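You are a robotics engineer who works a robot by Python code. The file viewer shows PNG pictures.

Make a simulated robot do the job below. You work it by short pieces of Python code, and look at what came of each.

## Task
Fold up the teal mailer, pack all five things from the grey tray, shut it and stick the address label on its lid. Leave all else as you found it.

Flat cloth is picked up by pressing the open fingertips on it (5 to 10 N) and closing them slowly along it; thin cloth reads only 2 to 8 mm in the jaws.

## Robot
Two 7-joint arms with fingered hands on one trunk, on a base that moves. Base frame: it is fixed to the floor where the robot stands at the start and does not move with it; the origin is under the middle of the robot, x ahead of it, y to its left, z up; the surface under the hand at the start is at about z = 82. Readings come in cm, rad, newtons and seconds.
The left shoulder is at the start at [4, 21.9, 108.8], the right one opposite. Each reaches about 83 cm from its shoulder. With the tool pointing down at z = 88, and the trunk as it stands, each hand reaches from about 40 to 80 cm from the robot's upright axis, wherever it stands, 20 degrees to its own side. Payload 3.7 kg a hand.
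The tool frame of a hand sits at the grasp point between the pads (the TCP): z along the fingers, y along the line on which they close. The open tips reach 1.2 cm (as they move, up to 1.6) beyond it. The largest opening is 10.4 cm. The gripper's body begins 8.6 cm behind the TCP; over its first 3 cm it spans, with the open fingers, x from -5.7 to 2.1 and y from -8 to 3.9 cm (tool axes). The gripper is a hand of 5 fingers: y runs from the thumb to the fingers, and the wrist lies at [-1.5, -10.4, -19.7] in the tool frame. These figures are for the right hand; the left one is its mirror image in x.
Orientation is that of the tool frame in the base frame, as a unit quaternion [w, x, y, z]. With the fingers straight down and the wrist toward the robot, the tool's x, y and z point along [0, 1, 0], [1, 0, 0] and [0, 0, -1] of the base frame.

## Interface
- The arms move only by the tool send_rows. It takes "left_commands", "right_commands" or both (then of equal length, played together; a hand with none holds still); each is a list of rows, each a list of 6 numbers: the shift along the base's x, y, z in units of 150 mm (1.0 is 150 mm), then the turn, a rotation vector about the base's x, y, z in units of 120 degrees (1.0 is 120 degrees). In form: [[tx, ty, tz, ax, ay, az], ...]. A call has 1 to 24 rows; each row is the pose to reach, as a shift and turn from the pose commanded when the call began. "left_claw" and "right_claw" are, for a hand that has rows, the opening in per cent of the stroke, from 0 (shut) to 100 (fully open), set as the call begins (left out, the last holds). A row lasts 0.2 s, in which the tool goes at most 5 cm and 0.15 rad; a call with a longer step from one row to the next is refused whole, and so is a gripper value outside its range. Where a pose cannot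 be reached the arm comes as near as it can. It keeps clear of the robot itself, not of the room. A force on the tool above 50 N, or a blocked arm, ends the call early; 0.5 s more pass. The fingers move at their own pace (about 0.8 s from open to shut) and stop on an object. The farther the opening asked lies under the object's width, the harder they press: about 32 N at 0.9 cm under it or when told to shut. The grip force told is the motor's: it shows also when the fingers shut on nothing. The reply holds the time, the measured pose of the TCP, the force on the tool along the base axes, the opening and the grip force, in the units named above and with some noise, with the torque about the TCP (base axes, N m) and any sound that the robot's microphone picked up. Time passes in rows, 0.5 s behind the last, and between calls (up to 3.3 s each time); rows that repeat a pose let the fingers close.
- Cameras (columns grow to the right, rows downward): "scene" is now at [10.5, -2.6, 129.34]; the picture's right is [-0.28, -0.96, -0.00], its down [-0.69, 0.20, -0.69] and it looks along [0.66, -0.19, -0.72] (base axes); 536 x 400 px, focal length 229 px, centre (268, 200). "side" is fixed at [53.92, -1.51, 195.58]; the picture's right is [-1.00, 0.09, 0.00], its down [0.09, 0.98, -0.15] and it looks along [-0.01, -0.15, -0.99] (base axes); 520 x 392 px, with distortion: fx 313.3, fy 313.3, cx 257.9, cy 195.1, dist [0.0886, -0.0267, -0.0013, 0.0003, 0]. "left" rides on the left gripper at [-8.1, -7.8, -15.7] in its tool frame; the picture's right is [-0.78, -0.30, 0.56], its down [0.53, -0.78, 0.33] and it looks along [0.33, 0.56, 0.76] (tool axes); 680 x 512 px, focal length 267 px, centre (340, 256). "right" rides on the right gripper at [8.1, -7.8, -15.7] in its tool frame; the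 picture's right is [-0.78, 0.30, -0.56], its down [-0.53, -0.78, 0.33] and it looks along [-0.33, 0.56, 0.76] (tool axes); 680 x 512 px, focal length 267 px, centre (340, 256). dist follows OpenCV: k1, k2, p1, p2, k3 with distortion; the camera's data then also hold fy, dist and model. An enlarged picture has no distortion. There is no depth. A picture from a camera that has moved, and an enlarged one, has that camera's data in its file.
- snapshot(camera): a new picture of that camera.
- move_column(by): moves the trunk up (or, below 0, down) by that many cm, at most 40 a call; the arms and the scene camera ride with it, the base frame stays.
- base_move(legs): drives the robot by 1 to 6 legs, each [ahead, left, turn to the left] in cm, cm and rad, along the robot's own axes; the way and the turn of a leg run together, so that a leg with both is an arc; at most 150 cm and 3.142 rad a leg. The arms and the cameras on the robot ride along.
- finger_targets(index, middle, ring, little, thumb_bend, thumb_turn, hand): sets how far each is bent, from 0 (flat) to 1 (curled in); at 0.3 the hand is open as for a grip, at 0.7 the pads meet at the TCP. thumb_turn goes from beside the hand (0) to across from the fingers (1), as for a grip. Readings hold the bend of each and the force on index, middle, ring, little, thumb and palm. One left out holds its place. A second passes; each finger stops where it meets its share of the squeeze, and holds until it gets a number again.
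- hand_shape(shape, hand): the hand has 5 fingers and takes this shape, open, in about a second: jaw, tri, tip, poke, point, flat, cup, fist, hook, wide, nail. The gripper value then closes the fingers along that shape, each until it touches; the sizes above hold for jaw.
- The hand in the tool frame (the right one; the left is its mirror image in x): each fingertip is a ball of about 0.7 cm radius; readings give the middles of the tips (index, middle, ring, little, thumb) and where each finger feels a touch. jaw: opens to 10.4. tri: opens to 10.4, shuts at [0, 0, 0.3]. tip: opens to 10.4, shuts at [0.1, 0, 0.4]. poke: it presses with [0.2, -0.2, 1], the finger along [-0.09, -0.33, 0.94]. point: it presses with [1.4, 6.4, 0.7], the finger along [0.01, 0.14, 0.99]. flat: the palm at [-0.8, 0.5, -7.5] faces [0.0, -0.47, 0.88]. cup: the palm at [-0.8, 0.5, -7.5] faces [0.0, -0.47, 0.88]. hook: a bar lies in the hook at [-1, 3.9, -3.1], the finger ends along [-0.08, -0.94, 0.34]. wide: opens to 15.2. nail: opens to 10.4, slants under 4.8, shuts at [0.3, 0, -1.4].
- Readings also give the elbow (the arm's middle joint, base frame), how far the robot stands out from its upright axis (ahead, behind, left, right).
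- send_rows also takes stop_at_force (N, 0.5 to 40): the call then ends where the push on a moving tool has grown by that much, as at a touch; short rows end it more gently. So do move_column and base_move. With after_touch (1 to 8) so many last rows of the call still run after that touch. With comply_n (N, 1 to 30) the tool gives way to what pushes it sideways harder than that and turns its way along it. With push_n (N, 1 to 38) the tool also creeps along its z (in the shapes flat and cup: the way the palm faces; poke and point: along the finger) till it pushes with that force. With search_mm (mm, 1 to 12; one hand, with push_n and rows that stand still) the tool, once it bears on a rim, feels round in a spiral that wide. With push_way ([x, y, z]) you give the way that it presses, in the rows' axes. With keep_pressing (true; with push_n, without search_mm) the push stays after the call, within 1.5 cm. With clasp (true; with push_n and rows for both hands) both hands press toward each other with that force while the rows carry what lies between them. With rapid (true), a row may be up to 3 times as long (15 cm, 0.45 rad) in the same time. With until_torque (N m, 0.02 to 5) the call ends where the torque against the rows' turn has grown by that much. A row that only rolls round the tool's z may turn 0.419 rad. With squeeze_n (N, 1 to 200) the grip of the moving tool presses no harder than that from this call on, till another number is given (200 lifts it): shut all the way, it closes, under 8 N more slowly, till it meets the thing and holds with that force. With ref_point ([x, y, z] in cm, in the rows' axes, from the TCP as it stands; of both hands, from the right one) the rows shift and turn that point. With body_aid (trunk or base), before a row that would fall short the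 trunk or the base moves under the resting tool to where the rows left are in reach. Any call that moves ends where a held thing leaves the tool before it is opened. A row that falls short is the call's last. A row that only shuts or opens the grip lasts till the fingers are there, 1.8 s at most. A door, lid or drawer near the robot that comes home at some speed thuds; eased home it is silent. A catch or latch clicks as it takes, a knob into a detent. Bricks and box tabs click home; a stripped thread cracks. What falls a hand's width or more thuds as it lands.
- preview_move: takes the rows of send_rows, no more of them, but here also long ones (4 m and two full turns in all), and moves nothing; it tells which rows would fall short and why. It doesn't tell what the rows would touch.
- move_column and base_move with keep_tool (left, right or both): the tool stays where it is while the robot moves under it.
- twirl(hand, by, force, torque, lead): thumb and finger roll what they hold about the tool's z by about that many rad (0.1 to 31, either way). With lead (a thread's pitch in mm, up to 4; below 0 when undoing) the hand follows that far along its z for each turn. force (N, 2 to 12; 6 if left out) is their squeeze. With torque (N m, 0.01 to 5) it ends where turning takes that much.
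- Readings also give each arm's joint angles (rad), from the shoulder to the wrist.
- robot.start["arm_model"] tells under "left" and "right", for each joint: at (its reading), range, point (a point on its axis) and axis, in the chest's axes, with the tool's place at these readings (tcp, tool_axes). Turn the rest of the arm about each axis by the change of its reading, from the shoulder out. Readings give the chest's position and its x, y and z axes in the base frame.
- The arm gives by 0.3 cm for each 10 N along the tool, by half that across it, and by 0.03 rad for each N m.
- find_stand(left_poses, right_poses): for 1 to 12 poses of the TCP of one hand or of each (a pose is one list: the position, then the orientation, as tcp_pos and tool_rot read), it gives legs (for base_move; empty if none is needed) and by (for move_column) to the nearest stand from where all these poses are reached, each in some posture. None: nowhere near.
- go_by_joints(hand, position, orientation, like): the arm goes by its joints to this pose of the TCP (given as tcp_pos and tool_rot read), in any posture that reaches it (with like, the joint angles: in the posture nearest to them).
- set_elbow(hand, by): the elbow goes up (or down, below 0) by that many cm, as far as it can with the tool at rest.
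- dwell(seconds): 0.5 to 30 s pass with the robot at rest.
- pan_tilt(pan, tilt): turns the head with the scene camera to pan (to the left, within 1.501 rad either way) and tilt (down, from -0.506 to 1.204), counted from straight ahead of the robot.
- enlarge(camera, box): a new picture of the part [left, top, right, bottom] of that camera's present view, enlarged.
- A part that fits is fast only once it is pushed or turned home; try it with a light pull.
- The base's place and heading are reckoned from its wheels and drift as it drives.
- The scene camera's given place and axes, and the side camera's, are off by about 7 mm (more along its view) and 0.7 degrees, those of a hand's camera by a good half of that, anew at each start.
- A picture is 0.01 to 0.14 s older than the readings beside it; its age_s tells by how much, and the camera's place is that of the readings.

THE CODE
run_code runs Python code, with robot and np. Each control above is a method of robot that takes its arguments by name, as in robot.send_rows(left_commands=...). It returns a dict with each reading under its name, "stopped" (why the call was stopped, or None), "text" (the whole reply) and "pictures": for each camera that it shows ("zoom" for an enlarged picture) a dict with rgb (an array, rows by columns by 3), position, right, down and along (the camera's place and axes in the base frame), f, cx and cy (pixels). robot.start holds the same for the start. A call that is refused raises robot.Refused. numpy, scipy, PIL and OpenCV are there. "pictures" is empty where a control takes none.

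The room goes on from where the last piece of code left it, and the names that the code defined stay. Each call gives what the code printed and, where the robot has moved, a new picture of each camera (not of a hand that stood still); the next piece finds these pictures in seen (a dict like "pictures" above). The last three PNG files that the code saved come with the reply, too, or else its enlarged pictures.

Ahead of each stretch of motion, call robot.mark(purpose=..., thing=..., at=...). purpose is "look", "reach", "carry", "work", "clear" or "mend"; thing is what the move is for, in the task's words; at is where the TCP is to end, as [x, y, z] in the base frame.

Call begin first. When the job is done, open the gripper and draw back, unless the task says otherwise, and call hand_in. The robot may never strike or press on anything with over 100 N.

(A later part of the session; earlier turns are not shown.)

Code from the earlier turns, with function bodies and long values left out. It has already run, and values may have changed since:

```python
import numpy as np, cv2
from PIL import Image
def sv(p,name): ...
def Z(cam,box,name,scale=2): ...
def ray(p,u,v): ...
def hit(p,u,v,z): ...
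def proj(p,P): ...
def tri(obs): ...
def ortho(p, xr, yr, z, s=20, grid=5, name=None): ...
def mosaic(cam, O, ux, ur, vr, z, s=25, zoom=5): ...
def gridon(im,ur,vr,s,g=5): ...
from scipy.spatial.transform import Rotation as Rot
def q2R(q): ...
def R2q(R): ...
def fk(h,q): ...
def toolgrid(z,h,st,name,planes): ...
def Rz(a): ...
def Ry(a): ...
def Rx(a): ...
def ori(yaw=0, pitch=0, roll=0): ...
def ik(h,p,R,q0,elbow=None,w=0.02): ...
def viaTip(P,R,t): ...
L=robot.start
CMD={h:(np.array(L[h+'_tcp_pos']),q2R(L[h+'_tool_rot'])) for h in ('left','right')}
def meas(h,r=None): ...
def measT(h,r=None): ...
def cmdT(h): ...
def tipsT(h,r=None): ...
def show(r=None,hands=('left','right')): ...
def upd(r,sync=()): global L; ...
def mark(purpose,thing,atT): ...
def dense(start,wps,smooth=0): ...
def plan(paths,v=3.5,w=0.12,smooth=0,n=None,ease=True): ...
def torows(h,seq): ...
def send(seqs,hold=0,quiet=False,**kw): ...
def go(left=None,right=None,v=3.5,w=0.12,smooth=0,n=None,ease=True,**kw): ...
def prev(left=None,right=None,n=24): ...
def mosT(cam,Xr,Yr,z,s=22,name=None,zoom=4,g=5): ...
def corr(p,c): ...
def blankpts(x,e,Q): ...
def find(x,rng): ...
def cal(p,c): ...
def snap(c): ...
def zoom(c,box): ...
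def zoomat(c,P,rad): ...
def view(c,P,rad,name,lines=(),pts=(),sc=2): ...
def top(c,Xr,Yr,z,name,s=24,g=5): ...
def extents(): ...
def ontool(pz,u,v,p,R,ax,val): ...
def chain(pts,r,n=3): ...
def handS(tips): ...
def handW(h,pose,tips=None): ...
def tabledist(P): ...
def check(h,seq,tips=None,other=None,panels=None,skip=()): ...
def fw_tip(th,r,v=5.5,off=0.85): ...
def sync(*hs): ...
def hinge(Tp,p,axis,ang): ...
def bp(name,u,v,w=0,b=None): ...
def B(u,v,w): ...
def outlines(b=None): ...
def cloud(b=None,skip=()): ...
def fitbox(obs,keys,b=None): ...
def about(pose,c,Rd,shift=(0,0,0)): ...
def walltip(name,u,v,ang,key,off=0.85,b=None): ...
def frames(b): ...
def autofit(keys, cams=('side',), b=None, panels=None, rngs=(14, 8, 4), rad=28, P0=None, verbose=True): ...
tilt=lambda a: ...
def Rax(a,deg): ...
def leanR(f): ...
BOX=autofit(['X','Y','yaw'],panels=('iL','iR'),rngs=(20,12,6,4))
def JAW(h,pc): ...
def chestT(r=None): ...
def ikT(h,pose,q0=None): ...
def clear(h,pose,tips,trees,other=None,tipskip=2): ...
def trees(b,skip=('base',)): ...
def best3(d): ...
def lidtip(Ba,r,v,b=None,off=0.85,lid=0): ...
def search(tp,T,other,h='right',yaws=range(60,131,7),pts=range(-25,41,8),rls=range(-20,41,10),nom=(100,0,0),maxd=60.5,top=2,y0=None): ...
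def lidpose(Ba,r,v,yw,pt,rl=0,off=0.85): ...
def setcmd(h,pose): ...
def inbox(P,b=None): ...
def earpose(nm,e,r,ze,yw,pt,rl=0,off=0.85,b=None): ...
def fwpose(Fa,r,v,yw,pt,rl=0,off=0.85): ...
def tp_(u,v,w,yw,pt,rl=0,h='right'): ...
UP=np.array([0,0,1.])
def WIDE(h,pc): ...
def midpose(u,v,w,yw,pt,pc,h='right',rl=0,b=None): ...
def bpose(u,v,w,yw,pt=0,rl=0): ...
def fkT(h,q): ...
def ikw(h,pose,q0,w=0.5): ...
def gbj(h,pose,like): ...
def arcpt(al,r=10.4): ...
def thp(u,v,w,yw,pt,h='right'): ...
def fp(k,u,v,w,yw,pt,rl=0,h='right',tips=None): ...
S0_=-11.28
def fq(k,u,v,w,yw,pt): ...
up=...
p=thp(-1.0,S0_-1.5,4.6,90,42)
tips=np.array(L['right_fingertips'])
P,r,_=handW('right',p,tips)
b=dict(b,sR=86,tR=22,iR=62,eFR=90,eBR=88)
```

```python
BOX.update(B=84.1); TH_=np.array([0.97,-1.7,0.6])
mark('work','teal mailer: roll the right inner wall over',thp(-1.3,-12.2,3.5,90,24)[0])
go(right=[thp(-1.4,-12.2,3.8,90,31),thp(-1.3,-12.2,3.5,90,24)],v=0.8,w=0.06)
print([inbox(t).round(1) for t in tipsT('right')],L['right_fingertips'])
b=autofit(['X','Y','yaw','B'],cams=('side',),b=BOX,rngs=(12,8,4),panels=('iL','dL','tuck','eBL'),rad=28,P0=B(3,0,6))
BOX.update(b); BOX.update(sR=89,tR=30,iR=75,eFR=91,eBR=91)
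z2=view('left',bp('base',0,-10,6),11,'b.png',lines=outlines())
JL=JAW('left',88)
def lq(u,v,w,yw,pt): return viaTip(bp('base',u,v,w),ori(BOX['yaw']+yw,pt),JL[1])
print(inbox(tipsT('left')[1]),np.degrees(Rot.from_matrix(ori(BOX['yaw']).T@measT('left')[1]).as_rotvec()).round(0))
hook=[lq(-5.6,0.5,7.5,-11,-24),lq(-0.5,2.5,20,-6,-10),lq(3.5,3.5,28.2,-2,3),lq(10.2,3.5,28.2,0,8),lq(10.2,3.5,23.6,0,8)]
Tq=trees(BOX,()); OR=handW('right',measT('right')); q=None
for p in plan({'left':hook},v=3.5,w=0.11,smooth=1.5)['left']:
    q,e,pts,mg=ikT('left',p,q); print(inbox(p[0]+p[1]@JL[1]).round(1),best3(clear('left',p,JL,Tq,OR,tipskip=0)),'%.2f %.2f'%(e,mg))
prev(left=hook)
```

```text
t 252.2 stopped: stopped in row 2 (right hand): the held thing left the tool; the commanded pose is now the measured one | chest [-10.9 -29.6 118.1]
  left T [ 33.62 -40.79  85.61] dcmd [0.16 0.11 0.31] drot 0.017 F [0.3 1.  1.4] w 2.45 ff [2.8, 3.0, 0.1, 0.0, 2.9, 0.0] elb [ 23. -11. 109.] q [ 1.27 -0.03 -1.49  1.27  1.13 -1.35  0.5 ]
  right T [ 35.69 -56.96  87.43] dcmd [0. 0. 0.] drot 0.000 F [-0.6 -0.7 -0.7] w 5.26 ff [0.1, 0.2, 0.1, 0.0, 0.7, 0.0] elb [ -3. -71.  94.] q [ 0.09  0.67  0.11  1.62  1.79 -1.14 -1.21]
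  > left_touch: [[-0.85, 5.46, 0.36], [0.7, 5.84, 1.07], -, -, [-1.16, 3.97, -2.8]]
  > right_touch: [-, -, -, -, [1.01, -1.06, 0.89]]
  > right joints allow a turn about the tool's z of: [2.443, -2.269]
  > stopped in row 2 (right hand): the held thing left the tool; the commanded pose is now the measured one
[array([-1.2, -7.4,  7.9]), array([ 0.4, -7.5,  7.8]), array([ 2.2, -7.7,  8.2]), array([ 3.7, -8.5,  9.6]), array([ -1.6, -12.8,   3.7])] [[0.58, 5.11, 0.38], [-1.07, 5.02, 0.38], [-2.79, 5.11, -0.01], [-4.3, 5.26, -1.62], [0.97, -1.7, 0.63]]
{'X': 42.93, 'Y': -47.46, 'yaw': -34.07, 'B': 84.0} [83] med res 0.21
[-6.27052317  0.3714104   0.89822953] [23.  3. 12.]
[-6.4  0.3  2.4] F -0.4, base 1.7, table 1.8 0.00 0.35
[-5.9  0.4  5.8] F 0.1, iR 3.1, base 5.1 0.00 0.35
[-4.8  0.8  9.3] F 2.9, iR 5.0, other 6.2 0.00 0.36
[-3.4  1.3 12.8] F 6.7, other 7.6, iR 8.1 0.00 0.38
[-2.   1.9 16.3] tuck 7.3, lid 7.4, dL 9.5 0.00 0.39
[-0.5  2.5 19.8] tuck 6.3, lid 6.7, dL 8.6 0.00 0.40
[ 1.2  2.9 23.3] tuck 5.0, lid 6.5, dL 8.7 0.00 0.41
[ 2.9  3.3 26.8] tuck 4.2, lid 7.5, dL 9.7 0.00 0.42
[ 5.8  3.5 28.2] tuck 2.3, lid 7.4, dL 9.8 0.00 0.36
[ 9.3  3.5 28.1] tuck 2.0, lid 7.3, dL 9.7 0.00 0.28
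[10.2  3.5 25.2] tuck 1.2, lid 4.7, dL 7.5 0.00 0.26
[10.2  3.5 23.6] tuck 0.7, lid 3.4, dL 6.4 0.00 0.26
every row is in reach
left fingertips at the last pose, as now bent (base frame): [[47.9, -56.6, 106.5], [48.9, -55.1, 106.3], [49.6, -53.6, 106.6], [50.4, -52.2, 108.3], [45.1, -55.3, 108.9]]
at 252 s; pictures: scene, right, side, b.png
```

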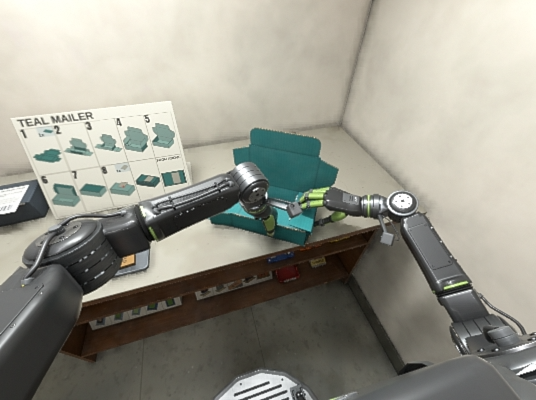

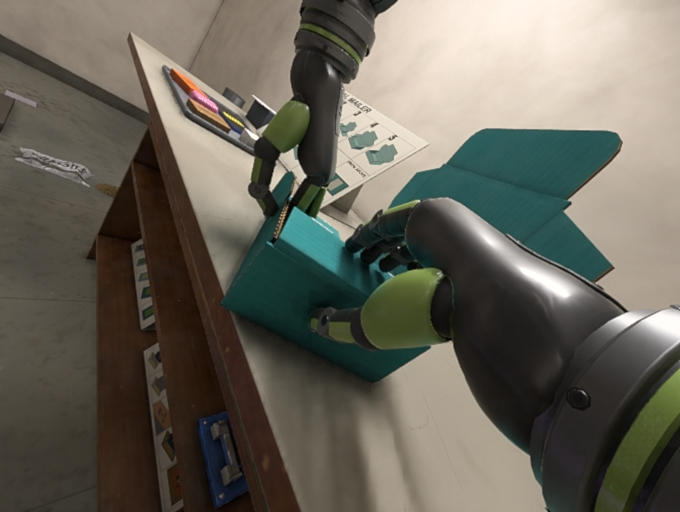

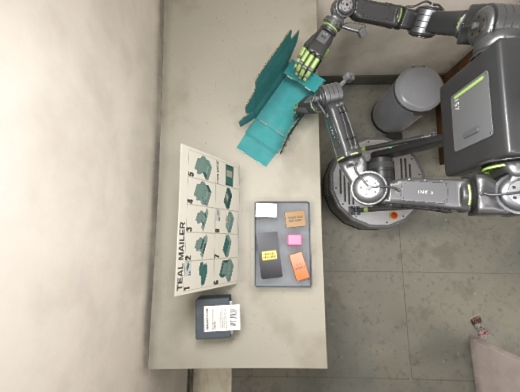

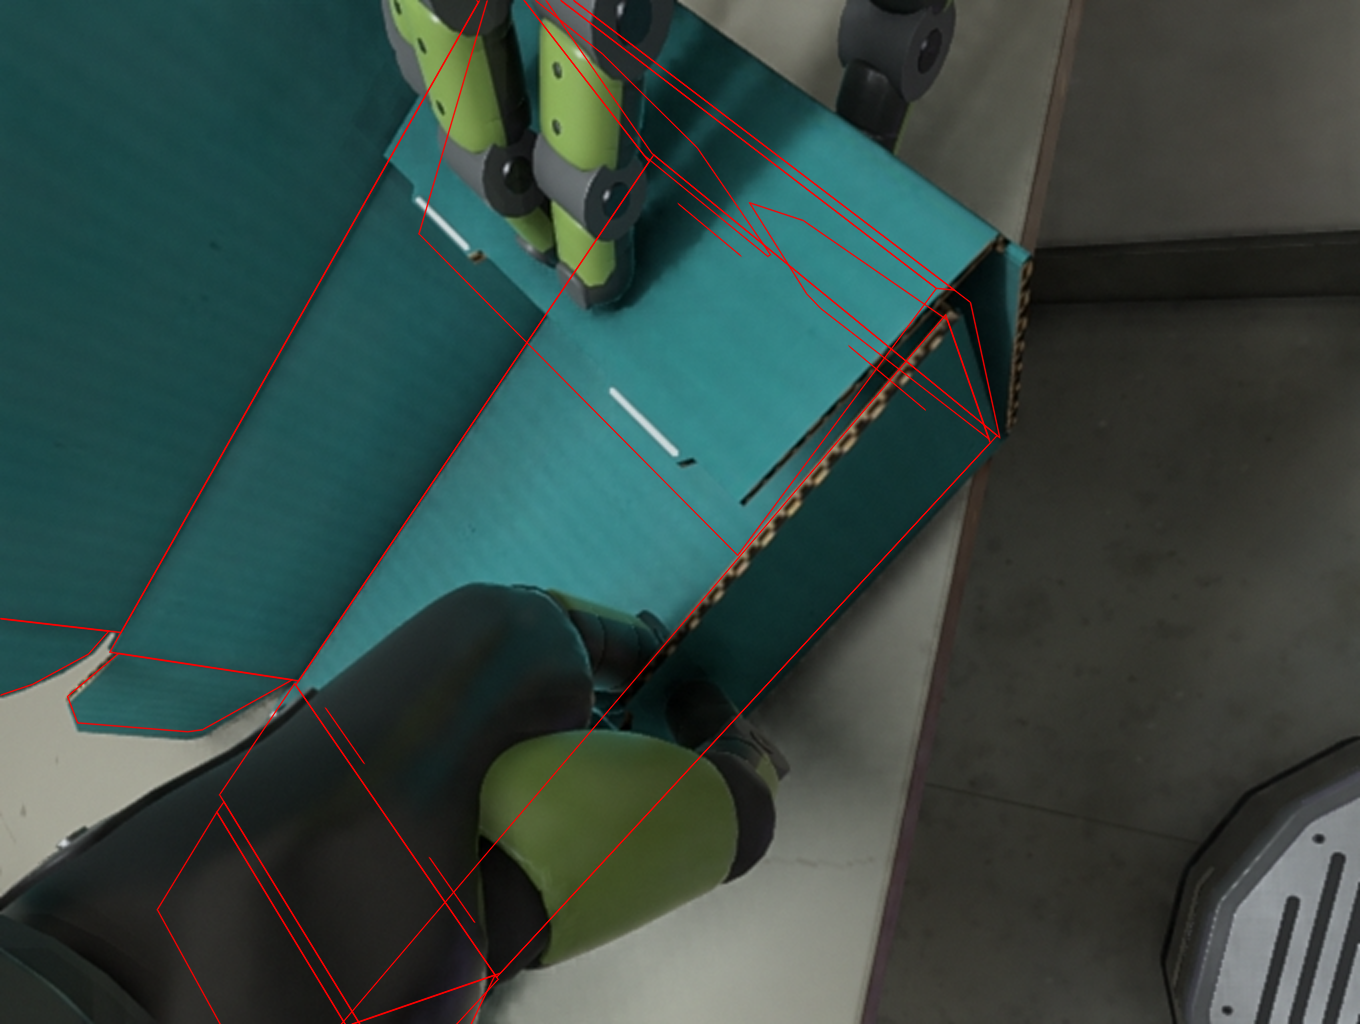

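```python
def gor(left=None,right=None,tries=4,quiet=False,**kw):
    # like go, but carries on along the same rows after a 'held thing left' report
    pk={k:kw.pop(k) for k in ('v','w','smooth','n','ease') if k in kw}
    seqs=plan({h:p for h,p in (('left',left),('right',right)) if p is not None},**pk)
    for _ in range(tries):
        r=send(seqs,quiet=True,**kw)
        if not (r['stopped'] and 'held thing left' in r['stopped']): break
        for h in ('left','right'): CMD[h]=meas(h)
        k=max(int(np.argmin([np.linalg.norm(p-cmdT(h)[0])+20*Rot.from_matrix(R@cmdT(h)[1].T).magnitude() for p,R in s])) for h,s in seqs.items())
        n=len(next(iter(seqs.values())))
        if k>=n-1 and all(np.linalg.norm(s[-1][0]-cmdT(h)[0])<0.25 for h,s in seqs.items()): break
        k=min(k+1,n-1); print('  (resumed at row %d of %d)'%(k,n))
        seqs=plan({h:s[k:] for h,s in seqs.items()},v=pk.get('v',3.5),w=pk.get('w',0.12),ease=False)
        kw={a:b for a,b in kw.items() if 'claw' not in a}
    if not quiet: show()
    return r
sync('left'); lp=(cmdT('left')[0]-0.4*UP,cmdT('left')[1])
gor(right=[thp(-1.4,-12.2,3.7,90,31),thp(-1.3,-12.2,2.9,90,26),thp(-1.2,-12.2,1.6,90,23)],left=[lp],v=0.9,w=0.06)
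print([inbox(t).round(1) for t in tipsT('right')],L['right_fingertips'])
z2=view('left',bp('base',0,-10,4),11,'b.png',lines=outlines(dict(BOX,tR=42,iR=82)))
```

```text
t 253.9 stopped: None | chest [-11.  -29.5 118. ]
  left T [ 33.52 -40.84  85.53] dcmd [-0.1  -0.05  0.32] drot 0.011 F [0.1 1.  8.4] w 2.45 ff [2.8, 6.8, 0.0, 0.0, 4.1, 0.0] elb [ 23. -11. 109.] q [ 1.26 -0.03 -1.49  1.27  1.12 -1.35  0.51]
  right T [ 36.72 -56.42  85.08] dcmd [ 0.08 -0.08  0.04] drot 0.005 F [-1.2 -1.   1.6] w 5.24 ff [0.5, 0.7, 0.1, 0.1, 1.7, 0.1] elb [ -1. -73.  95.] q [ 0.2   0.72 -0.06  1.62  1.6  -1.13 -1.03]
  > left_touch: [[-0.77, 5.42, 0.36], [0.75, 5.8, 1.0], -, -, [-1.13, 3.92, -2.86]]
  > right_touch: [[0.58, 4.48, 0.79], [-1.14, 4.43, 0.79], -, -, [0.98, -1.09, 0.85]]
  > left joints allow a turn about the tool's z of: [1.047, -1.222]
  > right joints allow a turn about the tool's z of: [2.618, -2.443]
[array([-0.8, -6.2,  4.5]), array([ 1. , -6.1,  4.4]), array([ 2.7, -6.2,  4.9]), array([ 4.2, -6.7,  6.4]), array([ -1.1, -12.2,   1.6])] [[0.63, 4.98, 0.39], [-1.13, 5.06, 0.45], [-2.79, 5.11, -0.01], [-4.3, 5.26, -1.62], [0.97, -1.7, 0.63]]
at 254 s; pictures: scene, right, side, b.png
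```

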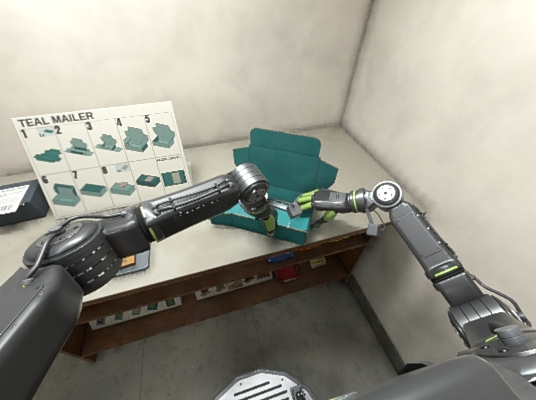

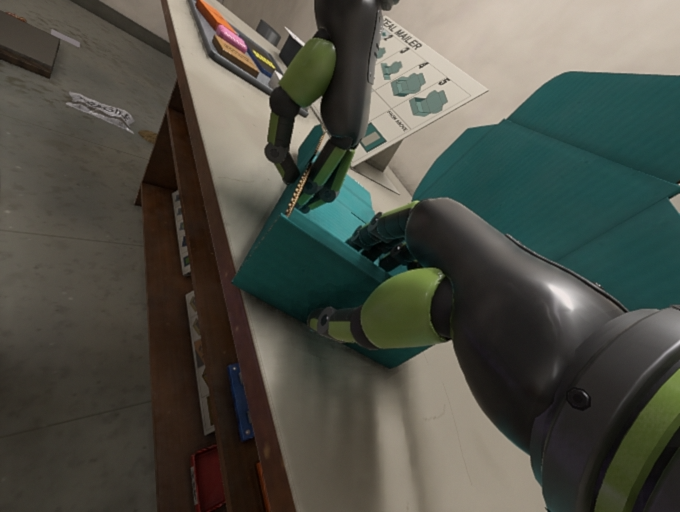

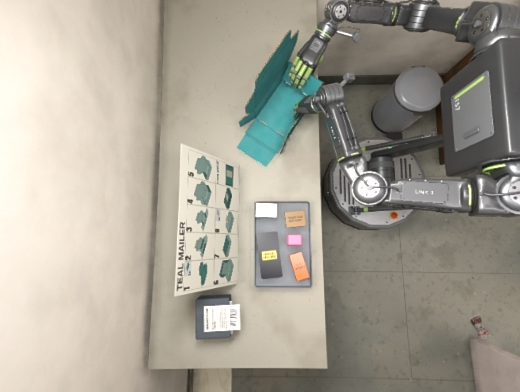

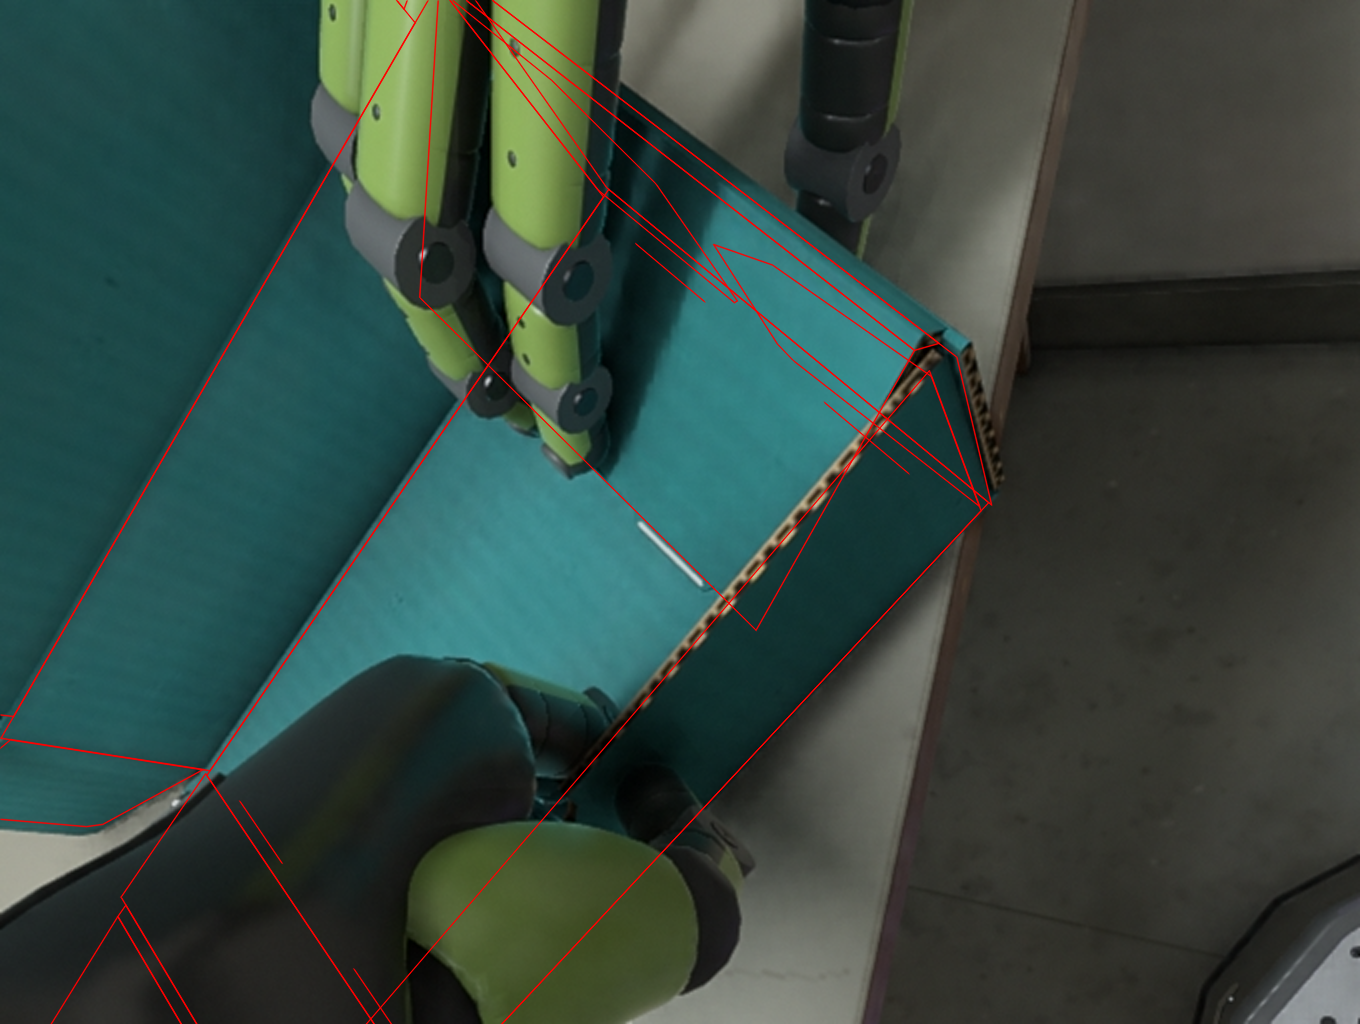

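```python
print(BOX)
show()
```

```text
{'X': 42.926580823651115, 'Y': -47.4645380088188, 'yaw': -34.06606051516292, 'tilt': 0.0, 'F': 92, 'B': 84.00295974492533, 'lid': 6.094594544081295, 'tuck': 0.0, 'dL': 0.6812133129911585, 'dR': 0.0, 'eFL': -16, 'eFR': 91, 'eBL': -27, 'eBR': 91, 'sL': 0.0, 'sR': 89, 'tL': 0.0, 'tR': 30, 'iL': 0.0, 'iR': 75, 'Z': 0, 'pitch': 0, 'roll': 0.0}
t 253.9 stopped: None | chest [-11.  -29.5 118. ]
  left T [ 33.52 -40.84  85.53] dcmd [-0.1  -0.05  0.32] drot 0.011 F [0.1 1.  8.4] w 2.45 ff [2.8, 6.8, 0.0, 0.0, 4.1, 0.0] elb [ 23. -11. 109.] q [ 1.26 -0.03 -1.49  1.27  1.12 -1.35  0.51]
  right T [ 36.72 -56.42  85.08] dcmd [ 0.08 -0.08  0.04] drot 0.005 F [-1.2 -1.   1.6] w 5.24 ff [0.5, 0.7, 0.1, 0.1, 1.7, 0.1] elb [ -1. -73.  95.] q [ 0.2   0.72 -0.06  1.62  1.6  -1.13 -1.03]
  > left_touch: [[-0.77, 5.42, 0.36], [0.75, 5.8, 1.0], -, -, [-1.13, 3.92, -2.86]]
  > right_touch: [[0.58, 4.48, 0.79], [-1.14, 4.43, 0.79], -, -, [0.98, -1.09, 0.85]]
  > left joints allow a turn about the tool's z of: [1.047, -1.222]
  > right joints allow a turn about the tool's z of: [2.618, -2.443]
at 254 s; pictures: none, as the robot has not moved
```

```python
z=view('side',bp('base',0,-3,3),22,'a.png',sc=2)
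z=view('scene',bp('base',0,-5,3),16,'b.png',sc=2)
p=snap('right'); Image.fromarray(cv2.resize(p['rgb'],None,fx=1.5,fy=1.5)).save('c.png')
print([np.round(inbox(t),2) for t in tipsT('right')])
print([np.round(inbox(t),2) for t in tipsT('left')])
print(L.keys())
print(L['text'])
```

```text
[array([-0.76, -6.17,  4.47]), array([ 1.  , -6.06,  4.44]), array([ 2.66, -6.19,  4.87]), array([ 4.18, -6.69,  6.41]), array([ -1.09, -12.21,   1.61])]
[array([-6.51, -1.43,  0.95]), array([-6.3 ,  0.28,  0.83]), array([-6.1 ,  1.76,  1.32]), array([-5.15,  3.29,  2.88]), array([-7.78, -1.9 ,  4.51])]
dict_keys(['stopped', 'text', 'time_s', 'left_tcp_pos', 'left_tool_rot', 'left_ft_force', 'left_torque', 'left_width', 'left_gripper_force', 'left_shape', 'left_bend', 'left_finger forces', 'left_fingertips', 'left_touch', 'left_joint angles', 'left_elbow', 'right_tcp_pos', 'right_tool_rot', 'right_ft_force', 'right_torque', 'right_width', 'right_gripper_force', 'right_shape', 'right_bend', 'right_finger forces', 'right_fingertips', 'right_touch', 'right_joint angles', 'right_elbow', "left joints allow a turn about the tool's z of", "right joints allow a turn about the tool's z of", 'trunk travel left (down, up)', 'robot x, y, heading', 'stands out', 'chest position', 'chest axes', 'head pan, tilt', 'pictures'])
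time_s: 253.9
left_tcp_pos: [29.68, -43.71, 85.53]
left_tool_rot: [-0.187, 0.925, 0.325, -0.058]
left_ft_force: [0.2, 1.0, 8.4]
left_torque: [-0.31, -0.35, 0.09]
left_width: 2.45
left_gripper_force: 6.9
left_shape: fingers
left_bend: [0.32, 0.32, 0.35, 0.35, 1.0, 0.66]
left_finger forces: [2.8, 6.8, 0.0, 0.0, 4.1, 0.0]
left_fingertips: [[-0.59, 5.73, 0.17], [1.12, 5.65, 0.36], [2.62, 5.35, -0.03], [4.34, 5.32, -1.68], [-1.27, 3.31, -2.69]]
left_touch: [[-0.77, 5.42, 0.36], [0.75, 5.8, 1.0], -, -, [-1.13, 3.92, -2.86]]
left_joint angles: [1.265, -0.033, -1.494, 1.269, 1.121, -1.346, 0.506]
left_elbow: [22.32, -12.84, 108.86]
right_tcp_pos: [31.46, -59.52, 85.08]
right_tool_rot: [0.066, 0.328, 0.923, 0.19]
right_ft_force: [-1.3, -0.9, 1.6]
right_torque: [0.03, -0.01, 0.01]
right_width: 5.24
right_gripper_force: 1.0
right_shape: fingers
right_bend: [0.36, 0.36, 0.36, 0.36, 0.73, 0.95]
right_finger forces: [0.5, 0.7, 0.1, 0.1, 1.7, 0.1]
right_fingertips: [[0.63, 4.98, 0.39], [-1.13, 5.06, 0.45], [-2.79, 5.11, -0.01], [-4.3, 5.26, -1.62], [0.97, -1.7, 0.63]]
right_touch: [[0.58, 4.48, 0.79], [-1.14, 4.43, 0.79], -, -, [0.98, -1.09, 0.85]]
right_joint angles: [0.197, 0.724, -0.061, 1.618, 1.599, -1.129, -1.03]
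right_elbow: [-7.5, -72.26, 95.28]
left joints allow a turn about the tool's z of: [1.047, -1.222]
right joints allow a turn about the tool's z of: [2.618, -2.443]
trunk travel left (down, up): [-41.8, 5.3]
robot x, y, heading: [-13.97, -28.42, -0.097]
stands out: [54.9, 33.2, 27.3, 49.7]
chest position: [-13.6, -28.38, 117.99]
chest axes: [[0.995, -0.0995, -0.0009], [0.0995, 0.995, 0.0015], [0.0007, -0.0015, 1.0]]
head pan, tilt: [-0.284, 0.806]
at 254 s; pictures: a.png, b.png, c.png
```

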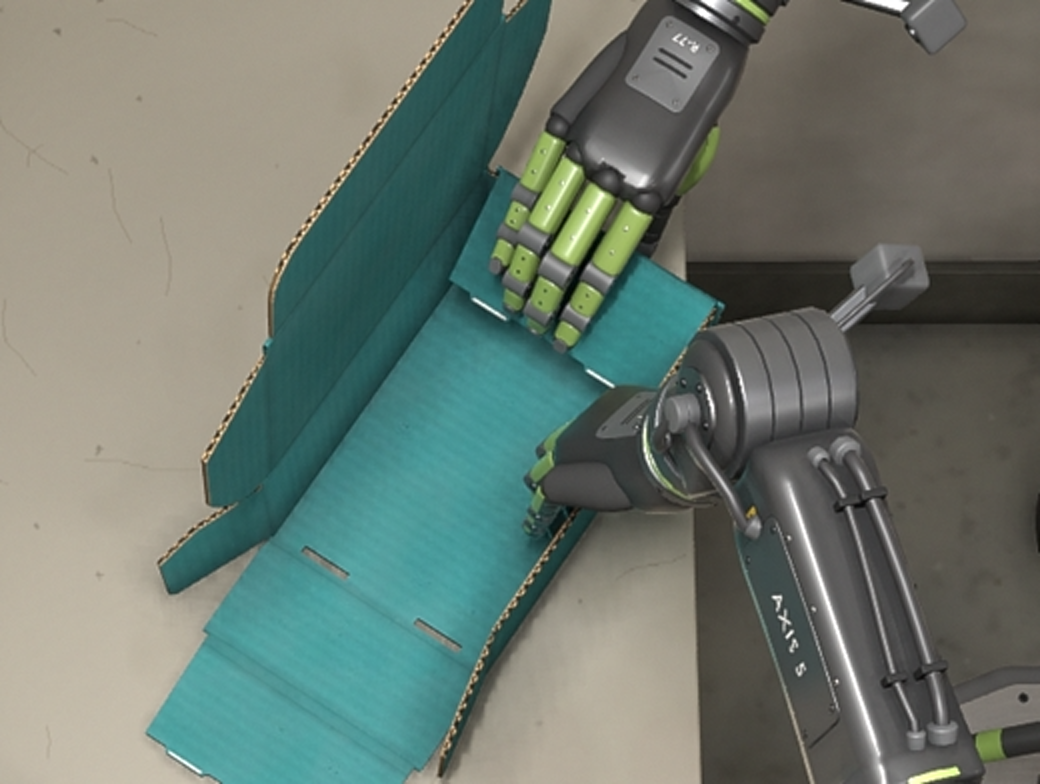

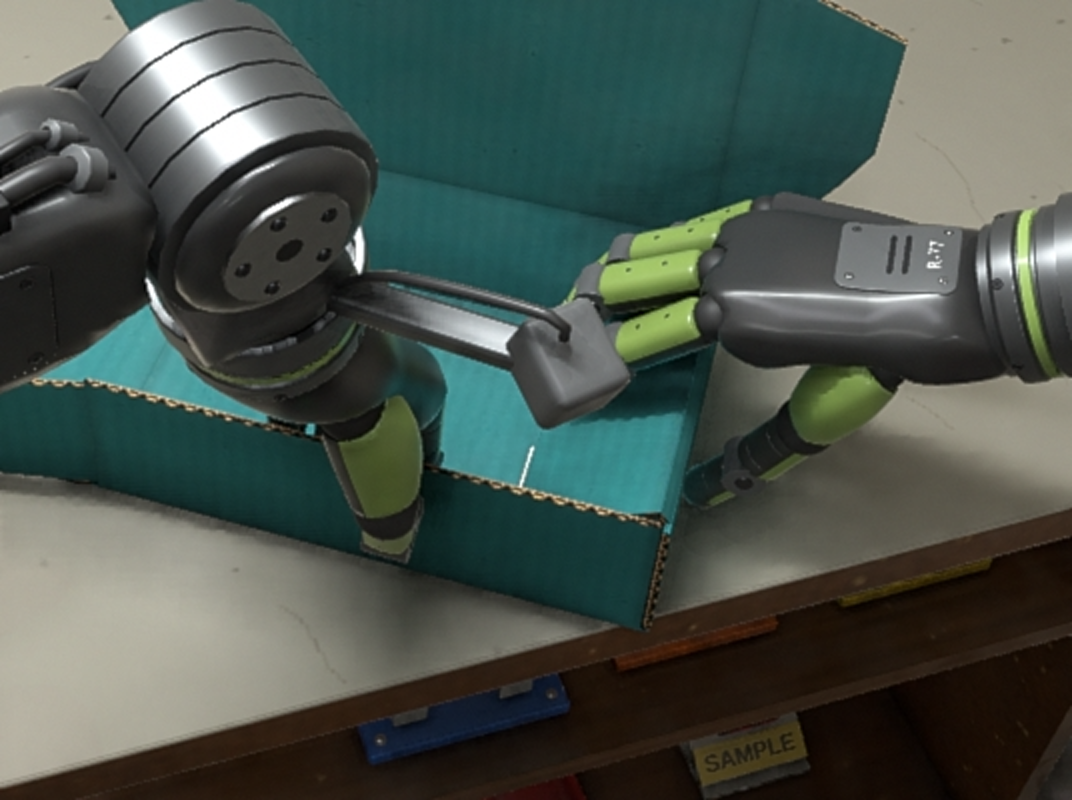

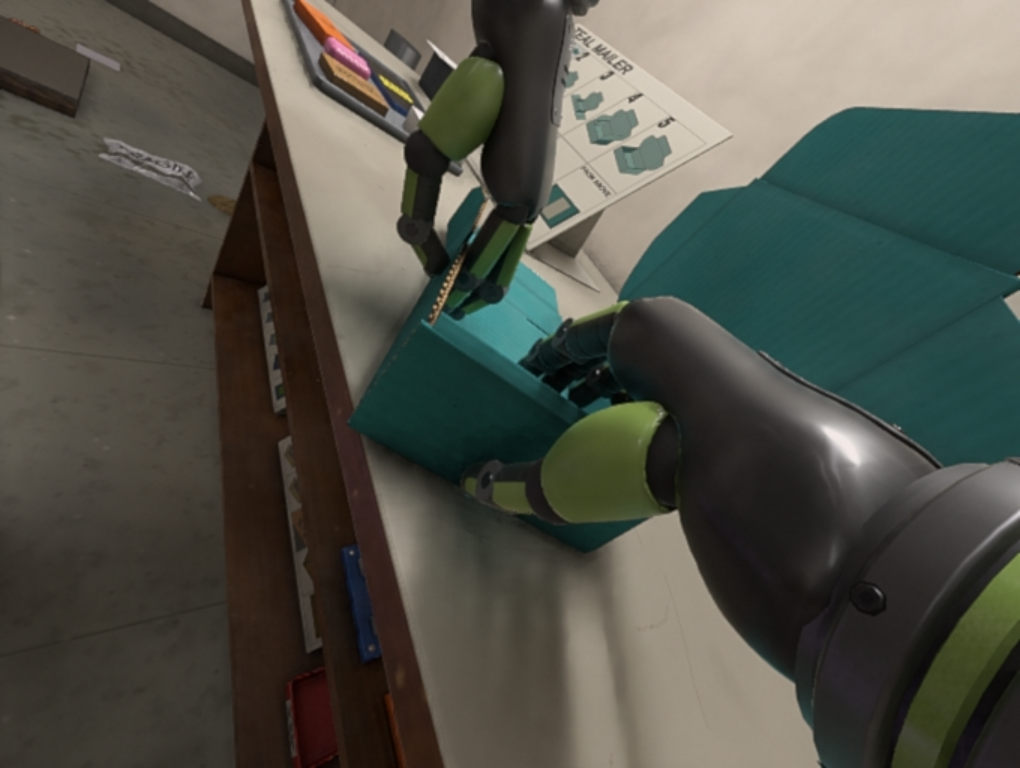

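```python
mark('work','right inner wall of the teal mailer',measT('right')[0])
r=upd(robot.finger_targets(index=.70,middle=.68,ring=.64,little=.55,hand='right')); show()
print([np.round(inbox(t),2) for t in tipsT('right')]); print(L['right_bend']); print([l for l in L['text'].split('\n') if 'sound' in l.lower() or 'click' in l.lower() or 'heard' in l.lower()])
z=view('side',bp('base',0,-6,3),16,'a.png',sc=2)
z=view('scene',bp('base',0,-9,3),10,'b.png',sc=2)
z=view('left',bp('base',0,-9,3),10,'c.png',sc=2)
```

```text
t 255.0 stopped: None | chest [-10.9 -29.5 118. ]
  left T [ 33.53 -40.84  85.53] dcmd [-0.09 -0.05  0.32] drot 0.010 F [-0.3  1.9  8. ] w 2.45 ff [2.8, 6.8, 0.0, 0.0, 4.4, 0.0] elb [ 23. -11. 109.] q [ 1.26 -0.03 -1.49  1.27  1.12 -1.34  0.51]
  right T [ 36.75 -56.38  85.06] dcmd [ 0.1  -0.04  0.02] drot 0.003 F [0.5 0.9 2. ] w 4.67 ff [0.0, 0.0, 2.9, 0.0, 2.7, 0.1] elb [ -1. -72.  95.] q [ 0.2   0.73 -0.06  1.62  1.6  -1.13 -1.03]
  > left_touch: [[-0.78, 5.44, 0.42], [0.75, 5.73, 1.1], -, -, [-1.12, 3.79, -2.86]]
  > right_touch: [-, -, [-2.96, 2.1, 0.16], -, [0.93, -1.22, 0.94]]
[array([-0.76, -6.74,  4.06]), array([ 0.98, -7.33,  3.78]), array([ 2.83, -8.41,  3.87]), array([ 4.31, -7.92,  5.41]), array([ -1.09, -12.23,   1.57])]
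[0.41, 0.47, 0.55, 0.49, 0.74, 0.95]
[]
at 255 s; pictures: scene, right, side, a.png, b.png, c.png
```

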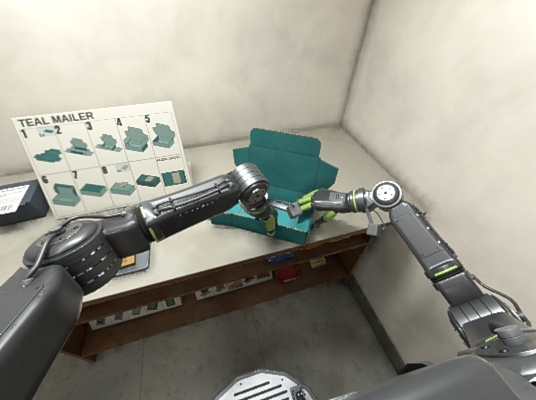

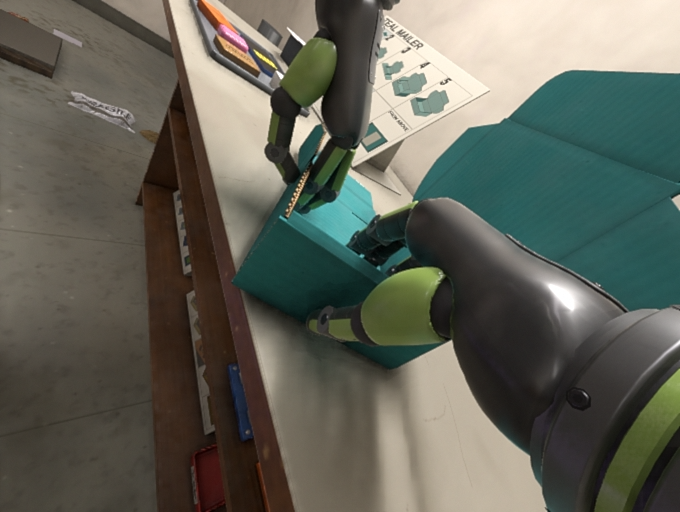

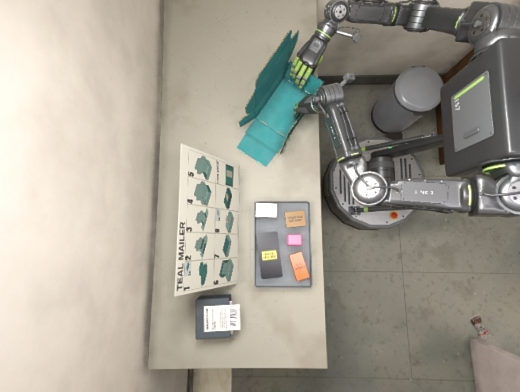

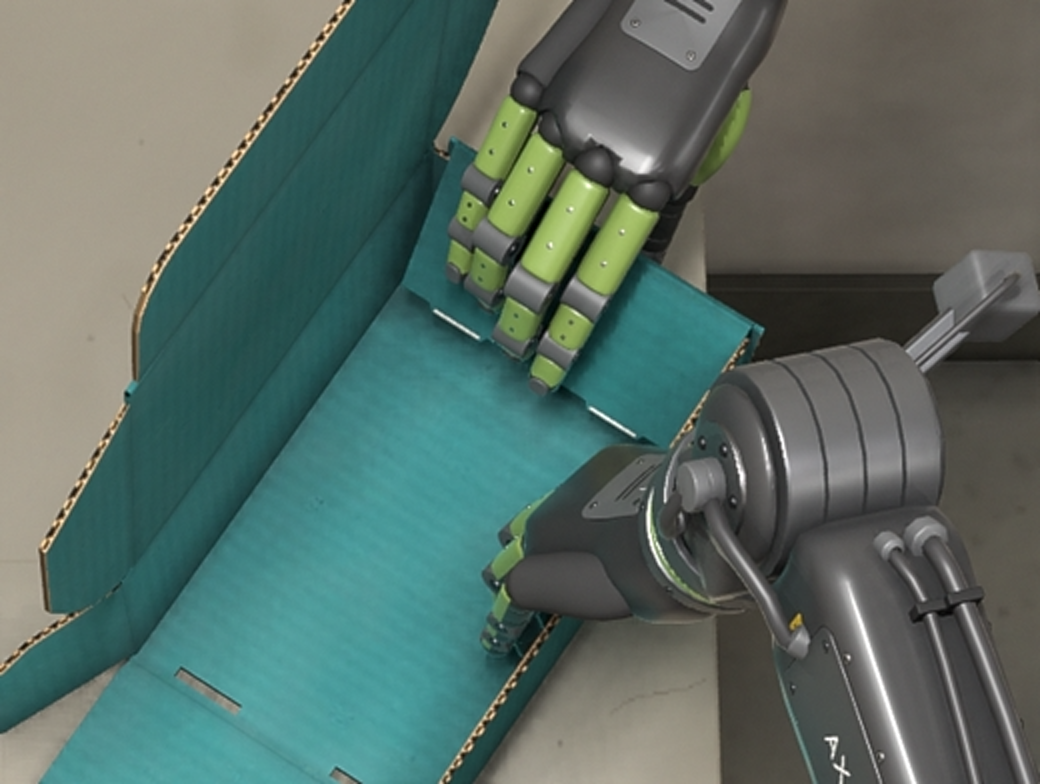

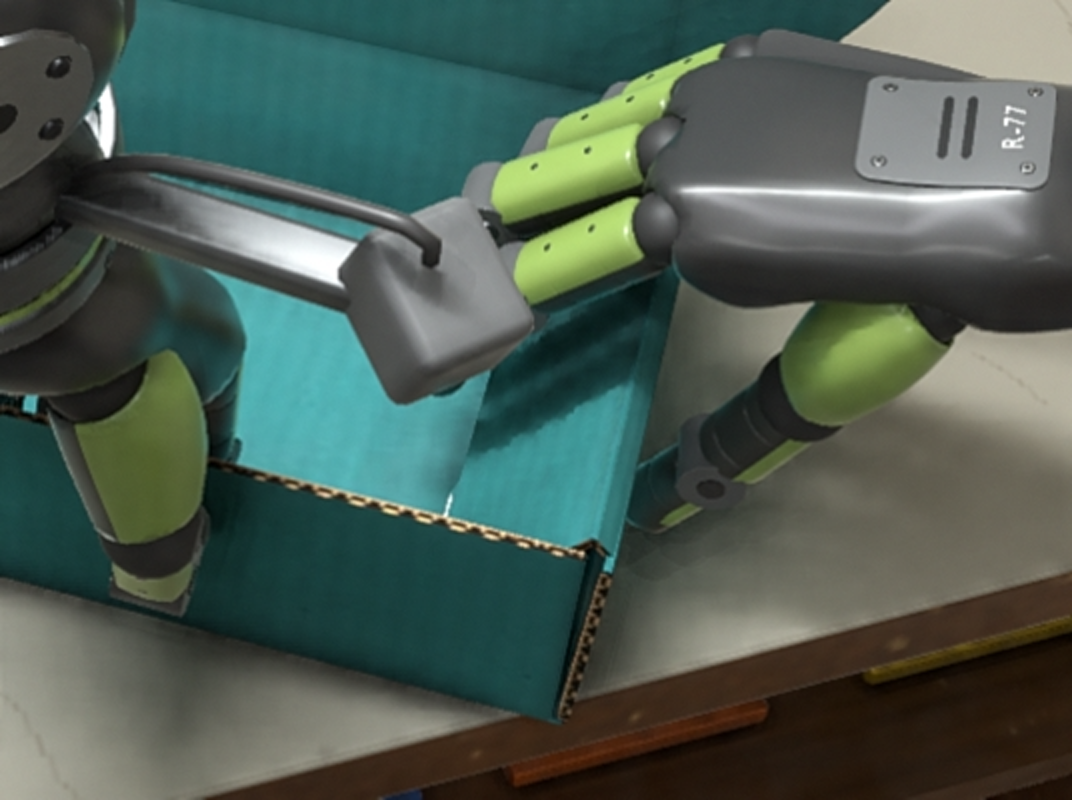

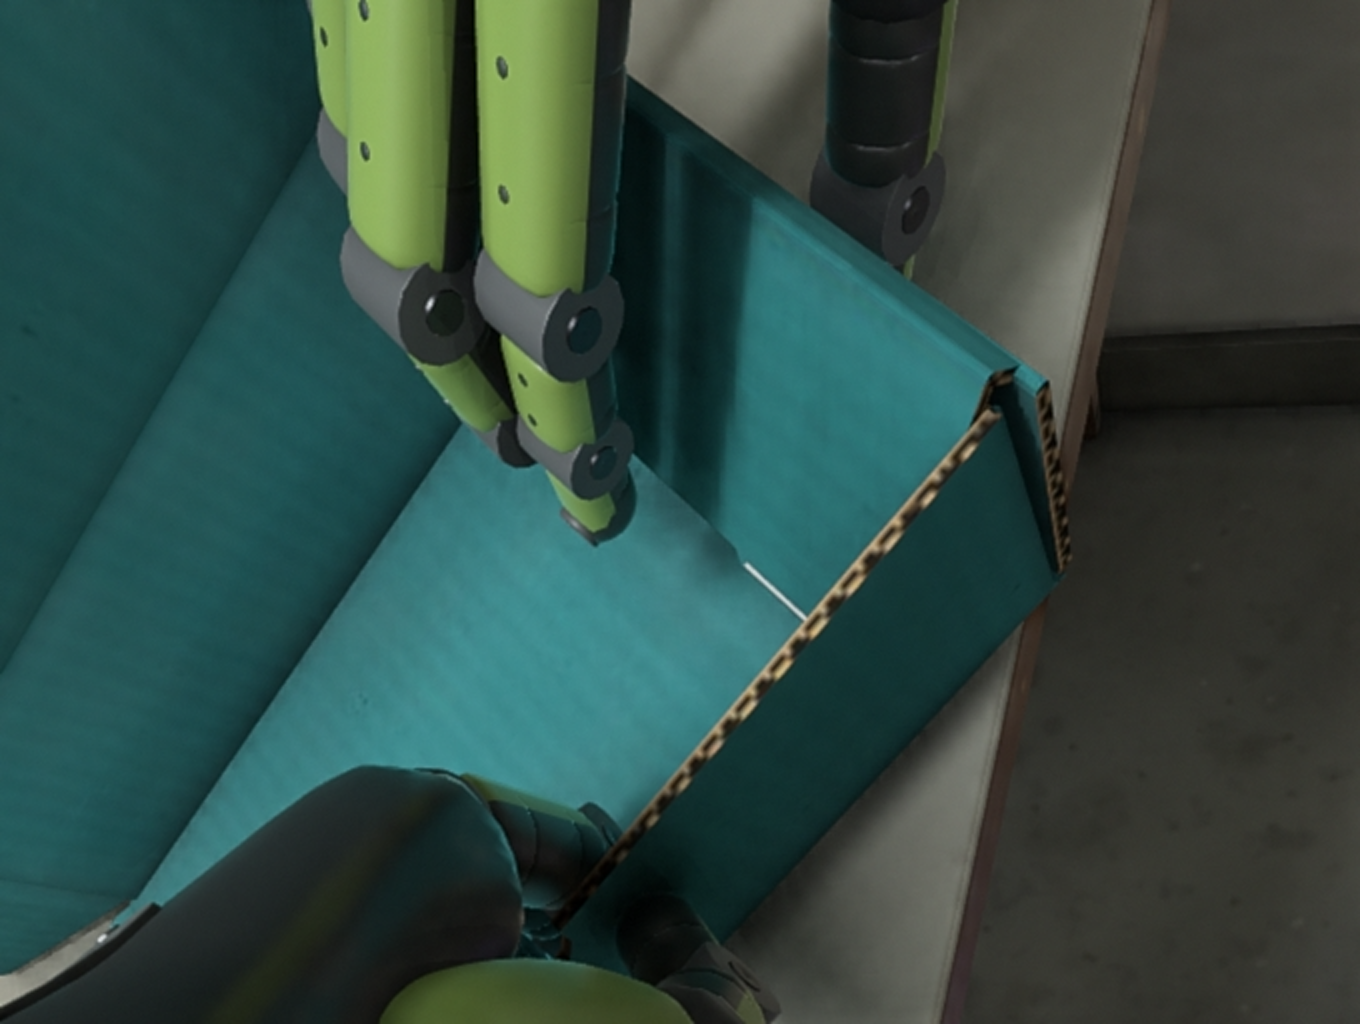

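```python
r=robot.snapshot(camera='left'); print([k for k in r.keys()][:8]); 
if 'right_bend' in r: upd(r); show(); print(L['right_bend']); print([np.round(inbox(t),2) for t in tipsT('right')])
print(r['text'][:600])
z=view('side',bp('base',0,-6,3),12,'a.png',sc=2)
z=view('scene',bp('base',0,-9,3),10,'b.png',sc=2)
z=view('left',bp('base',0,-9,3),10,'c.png',sc=2)
```

```text
['stopped', 'text', 'taken', 'pictures']
taken
at 255 s; pictures: a.png, b.png, c.png
```

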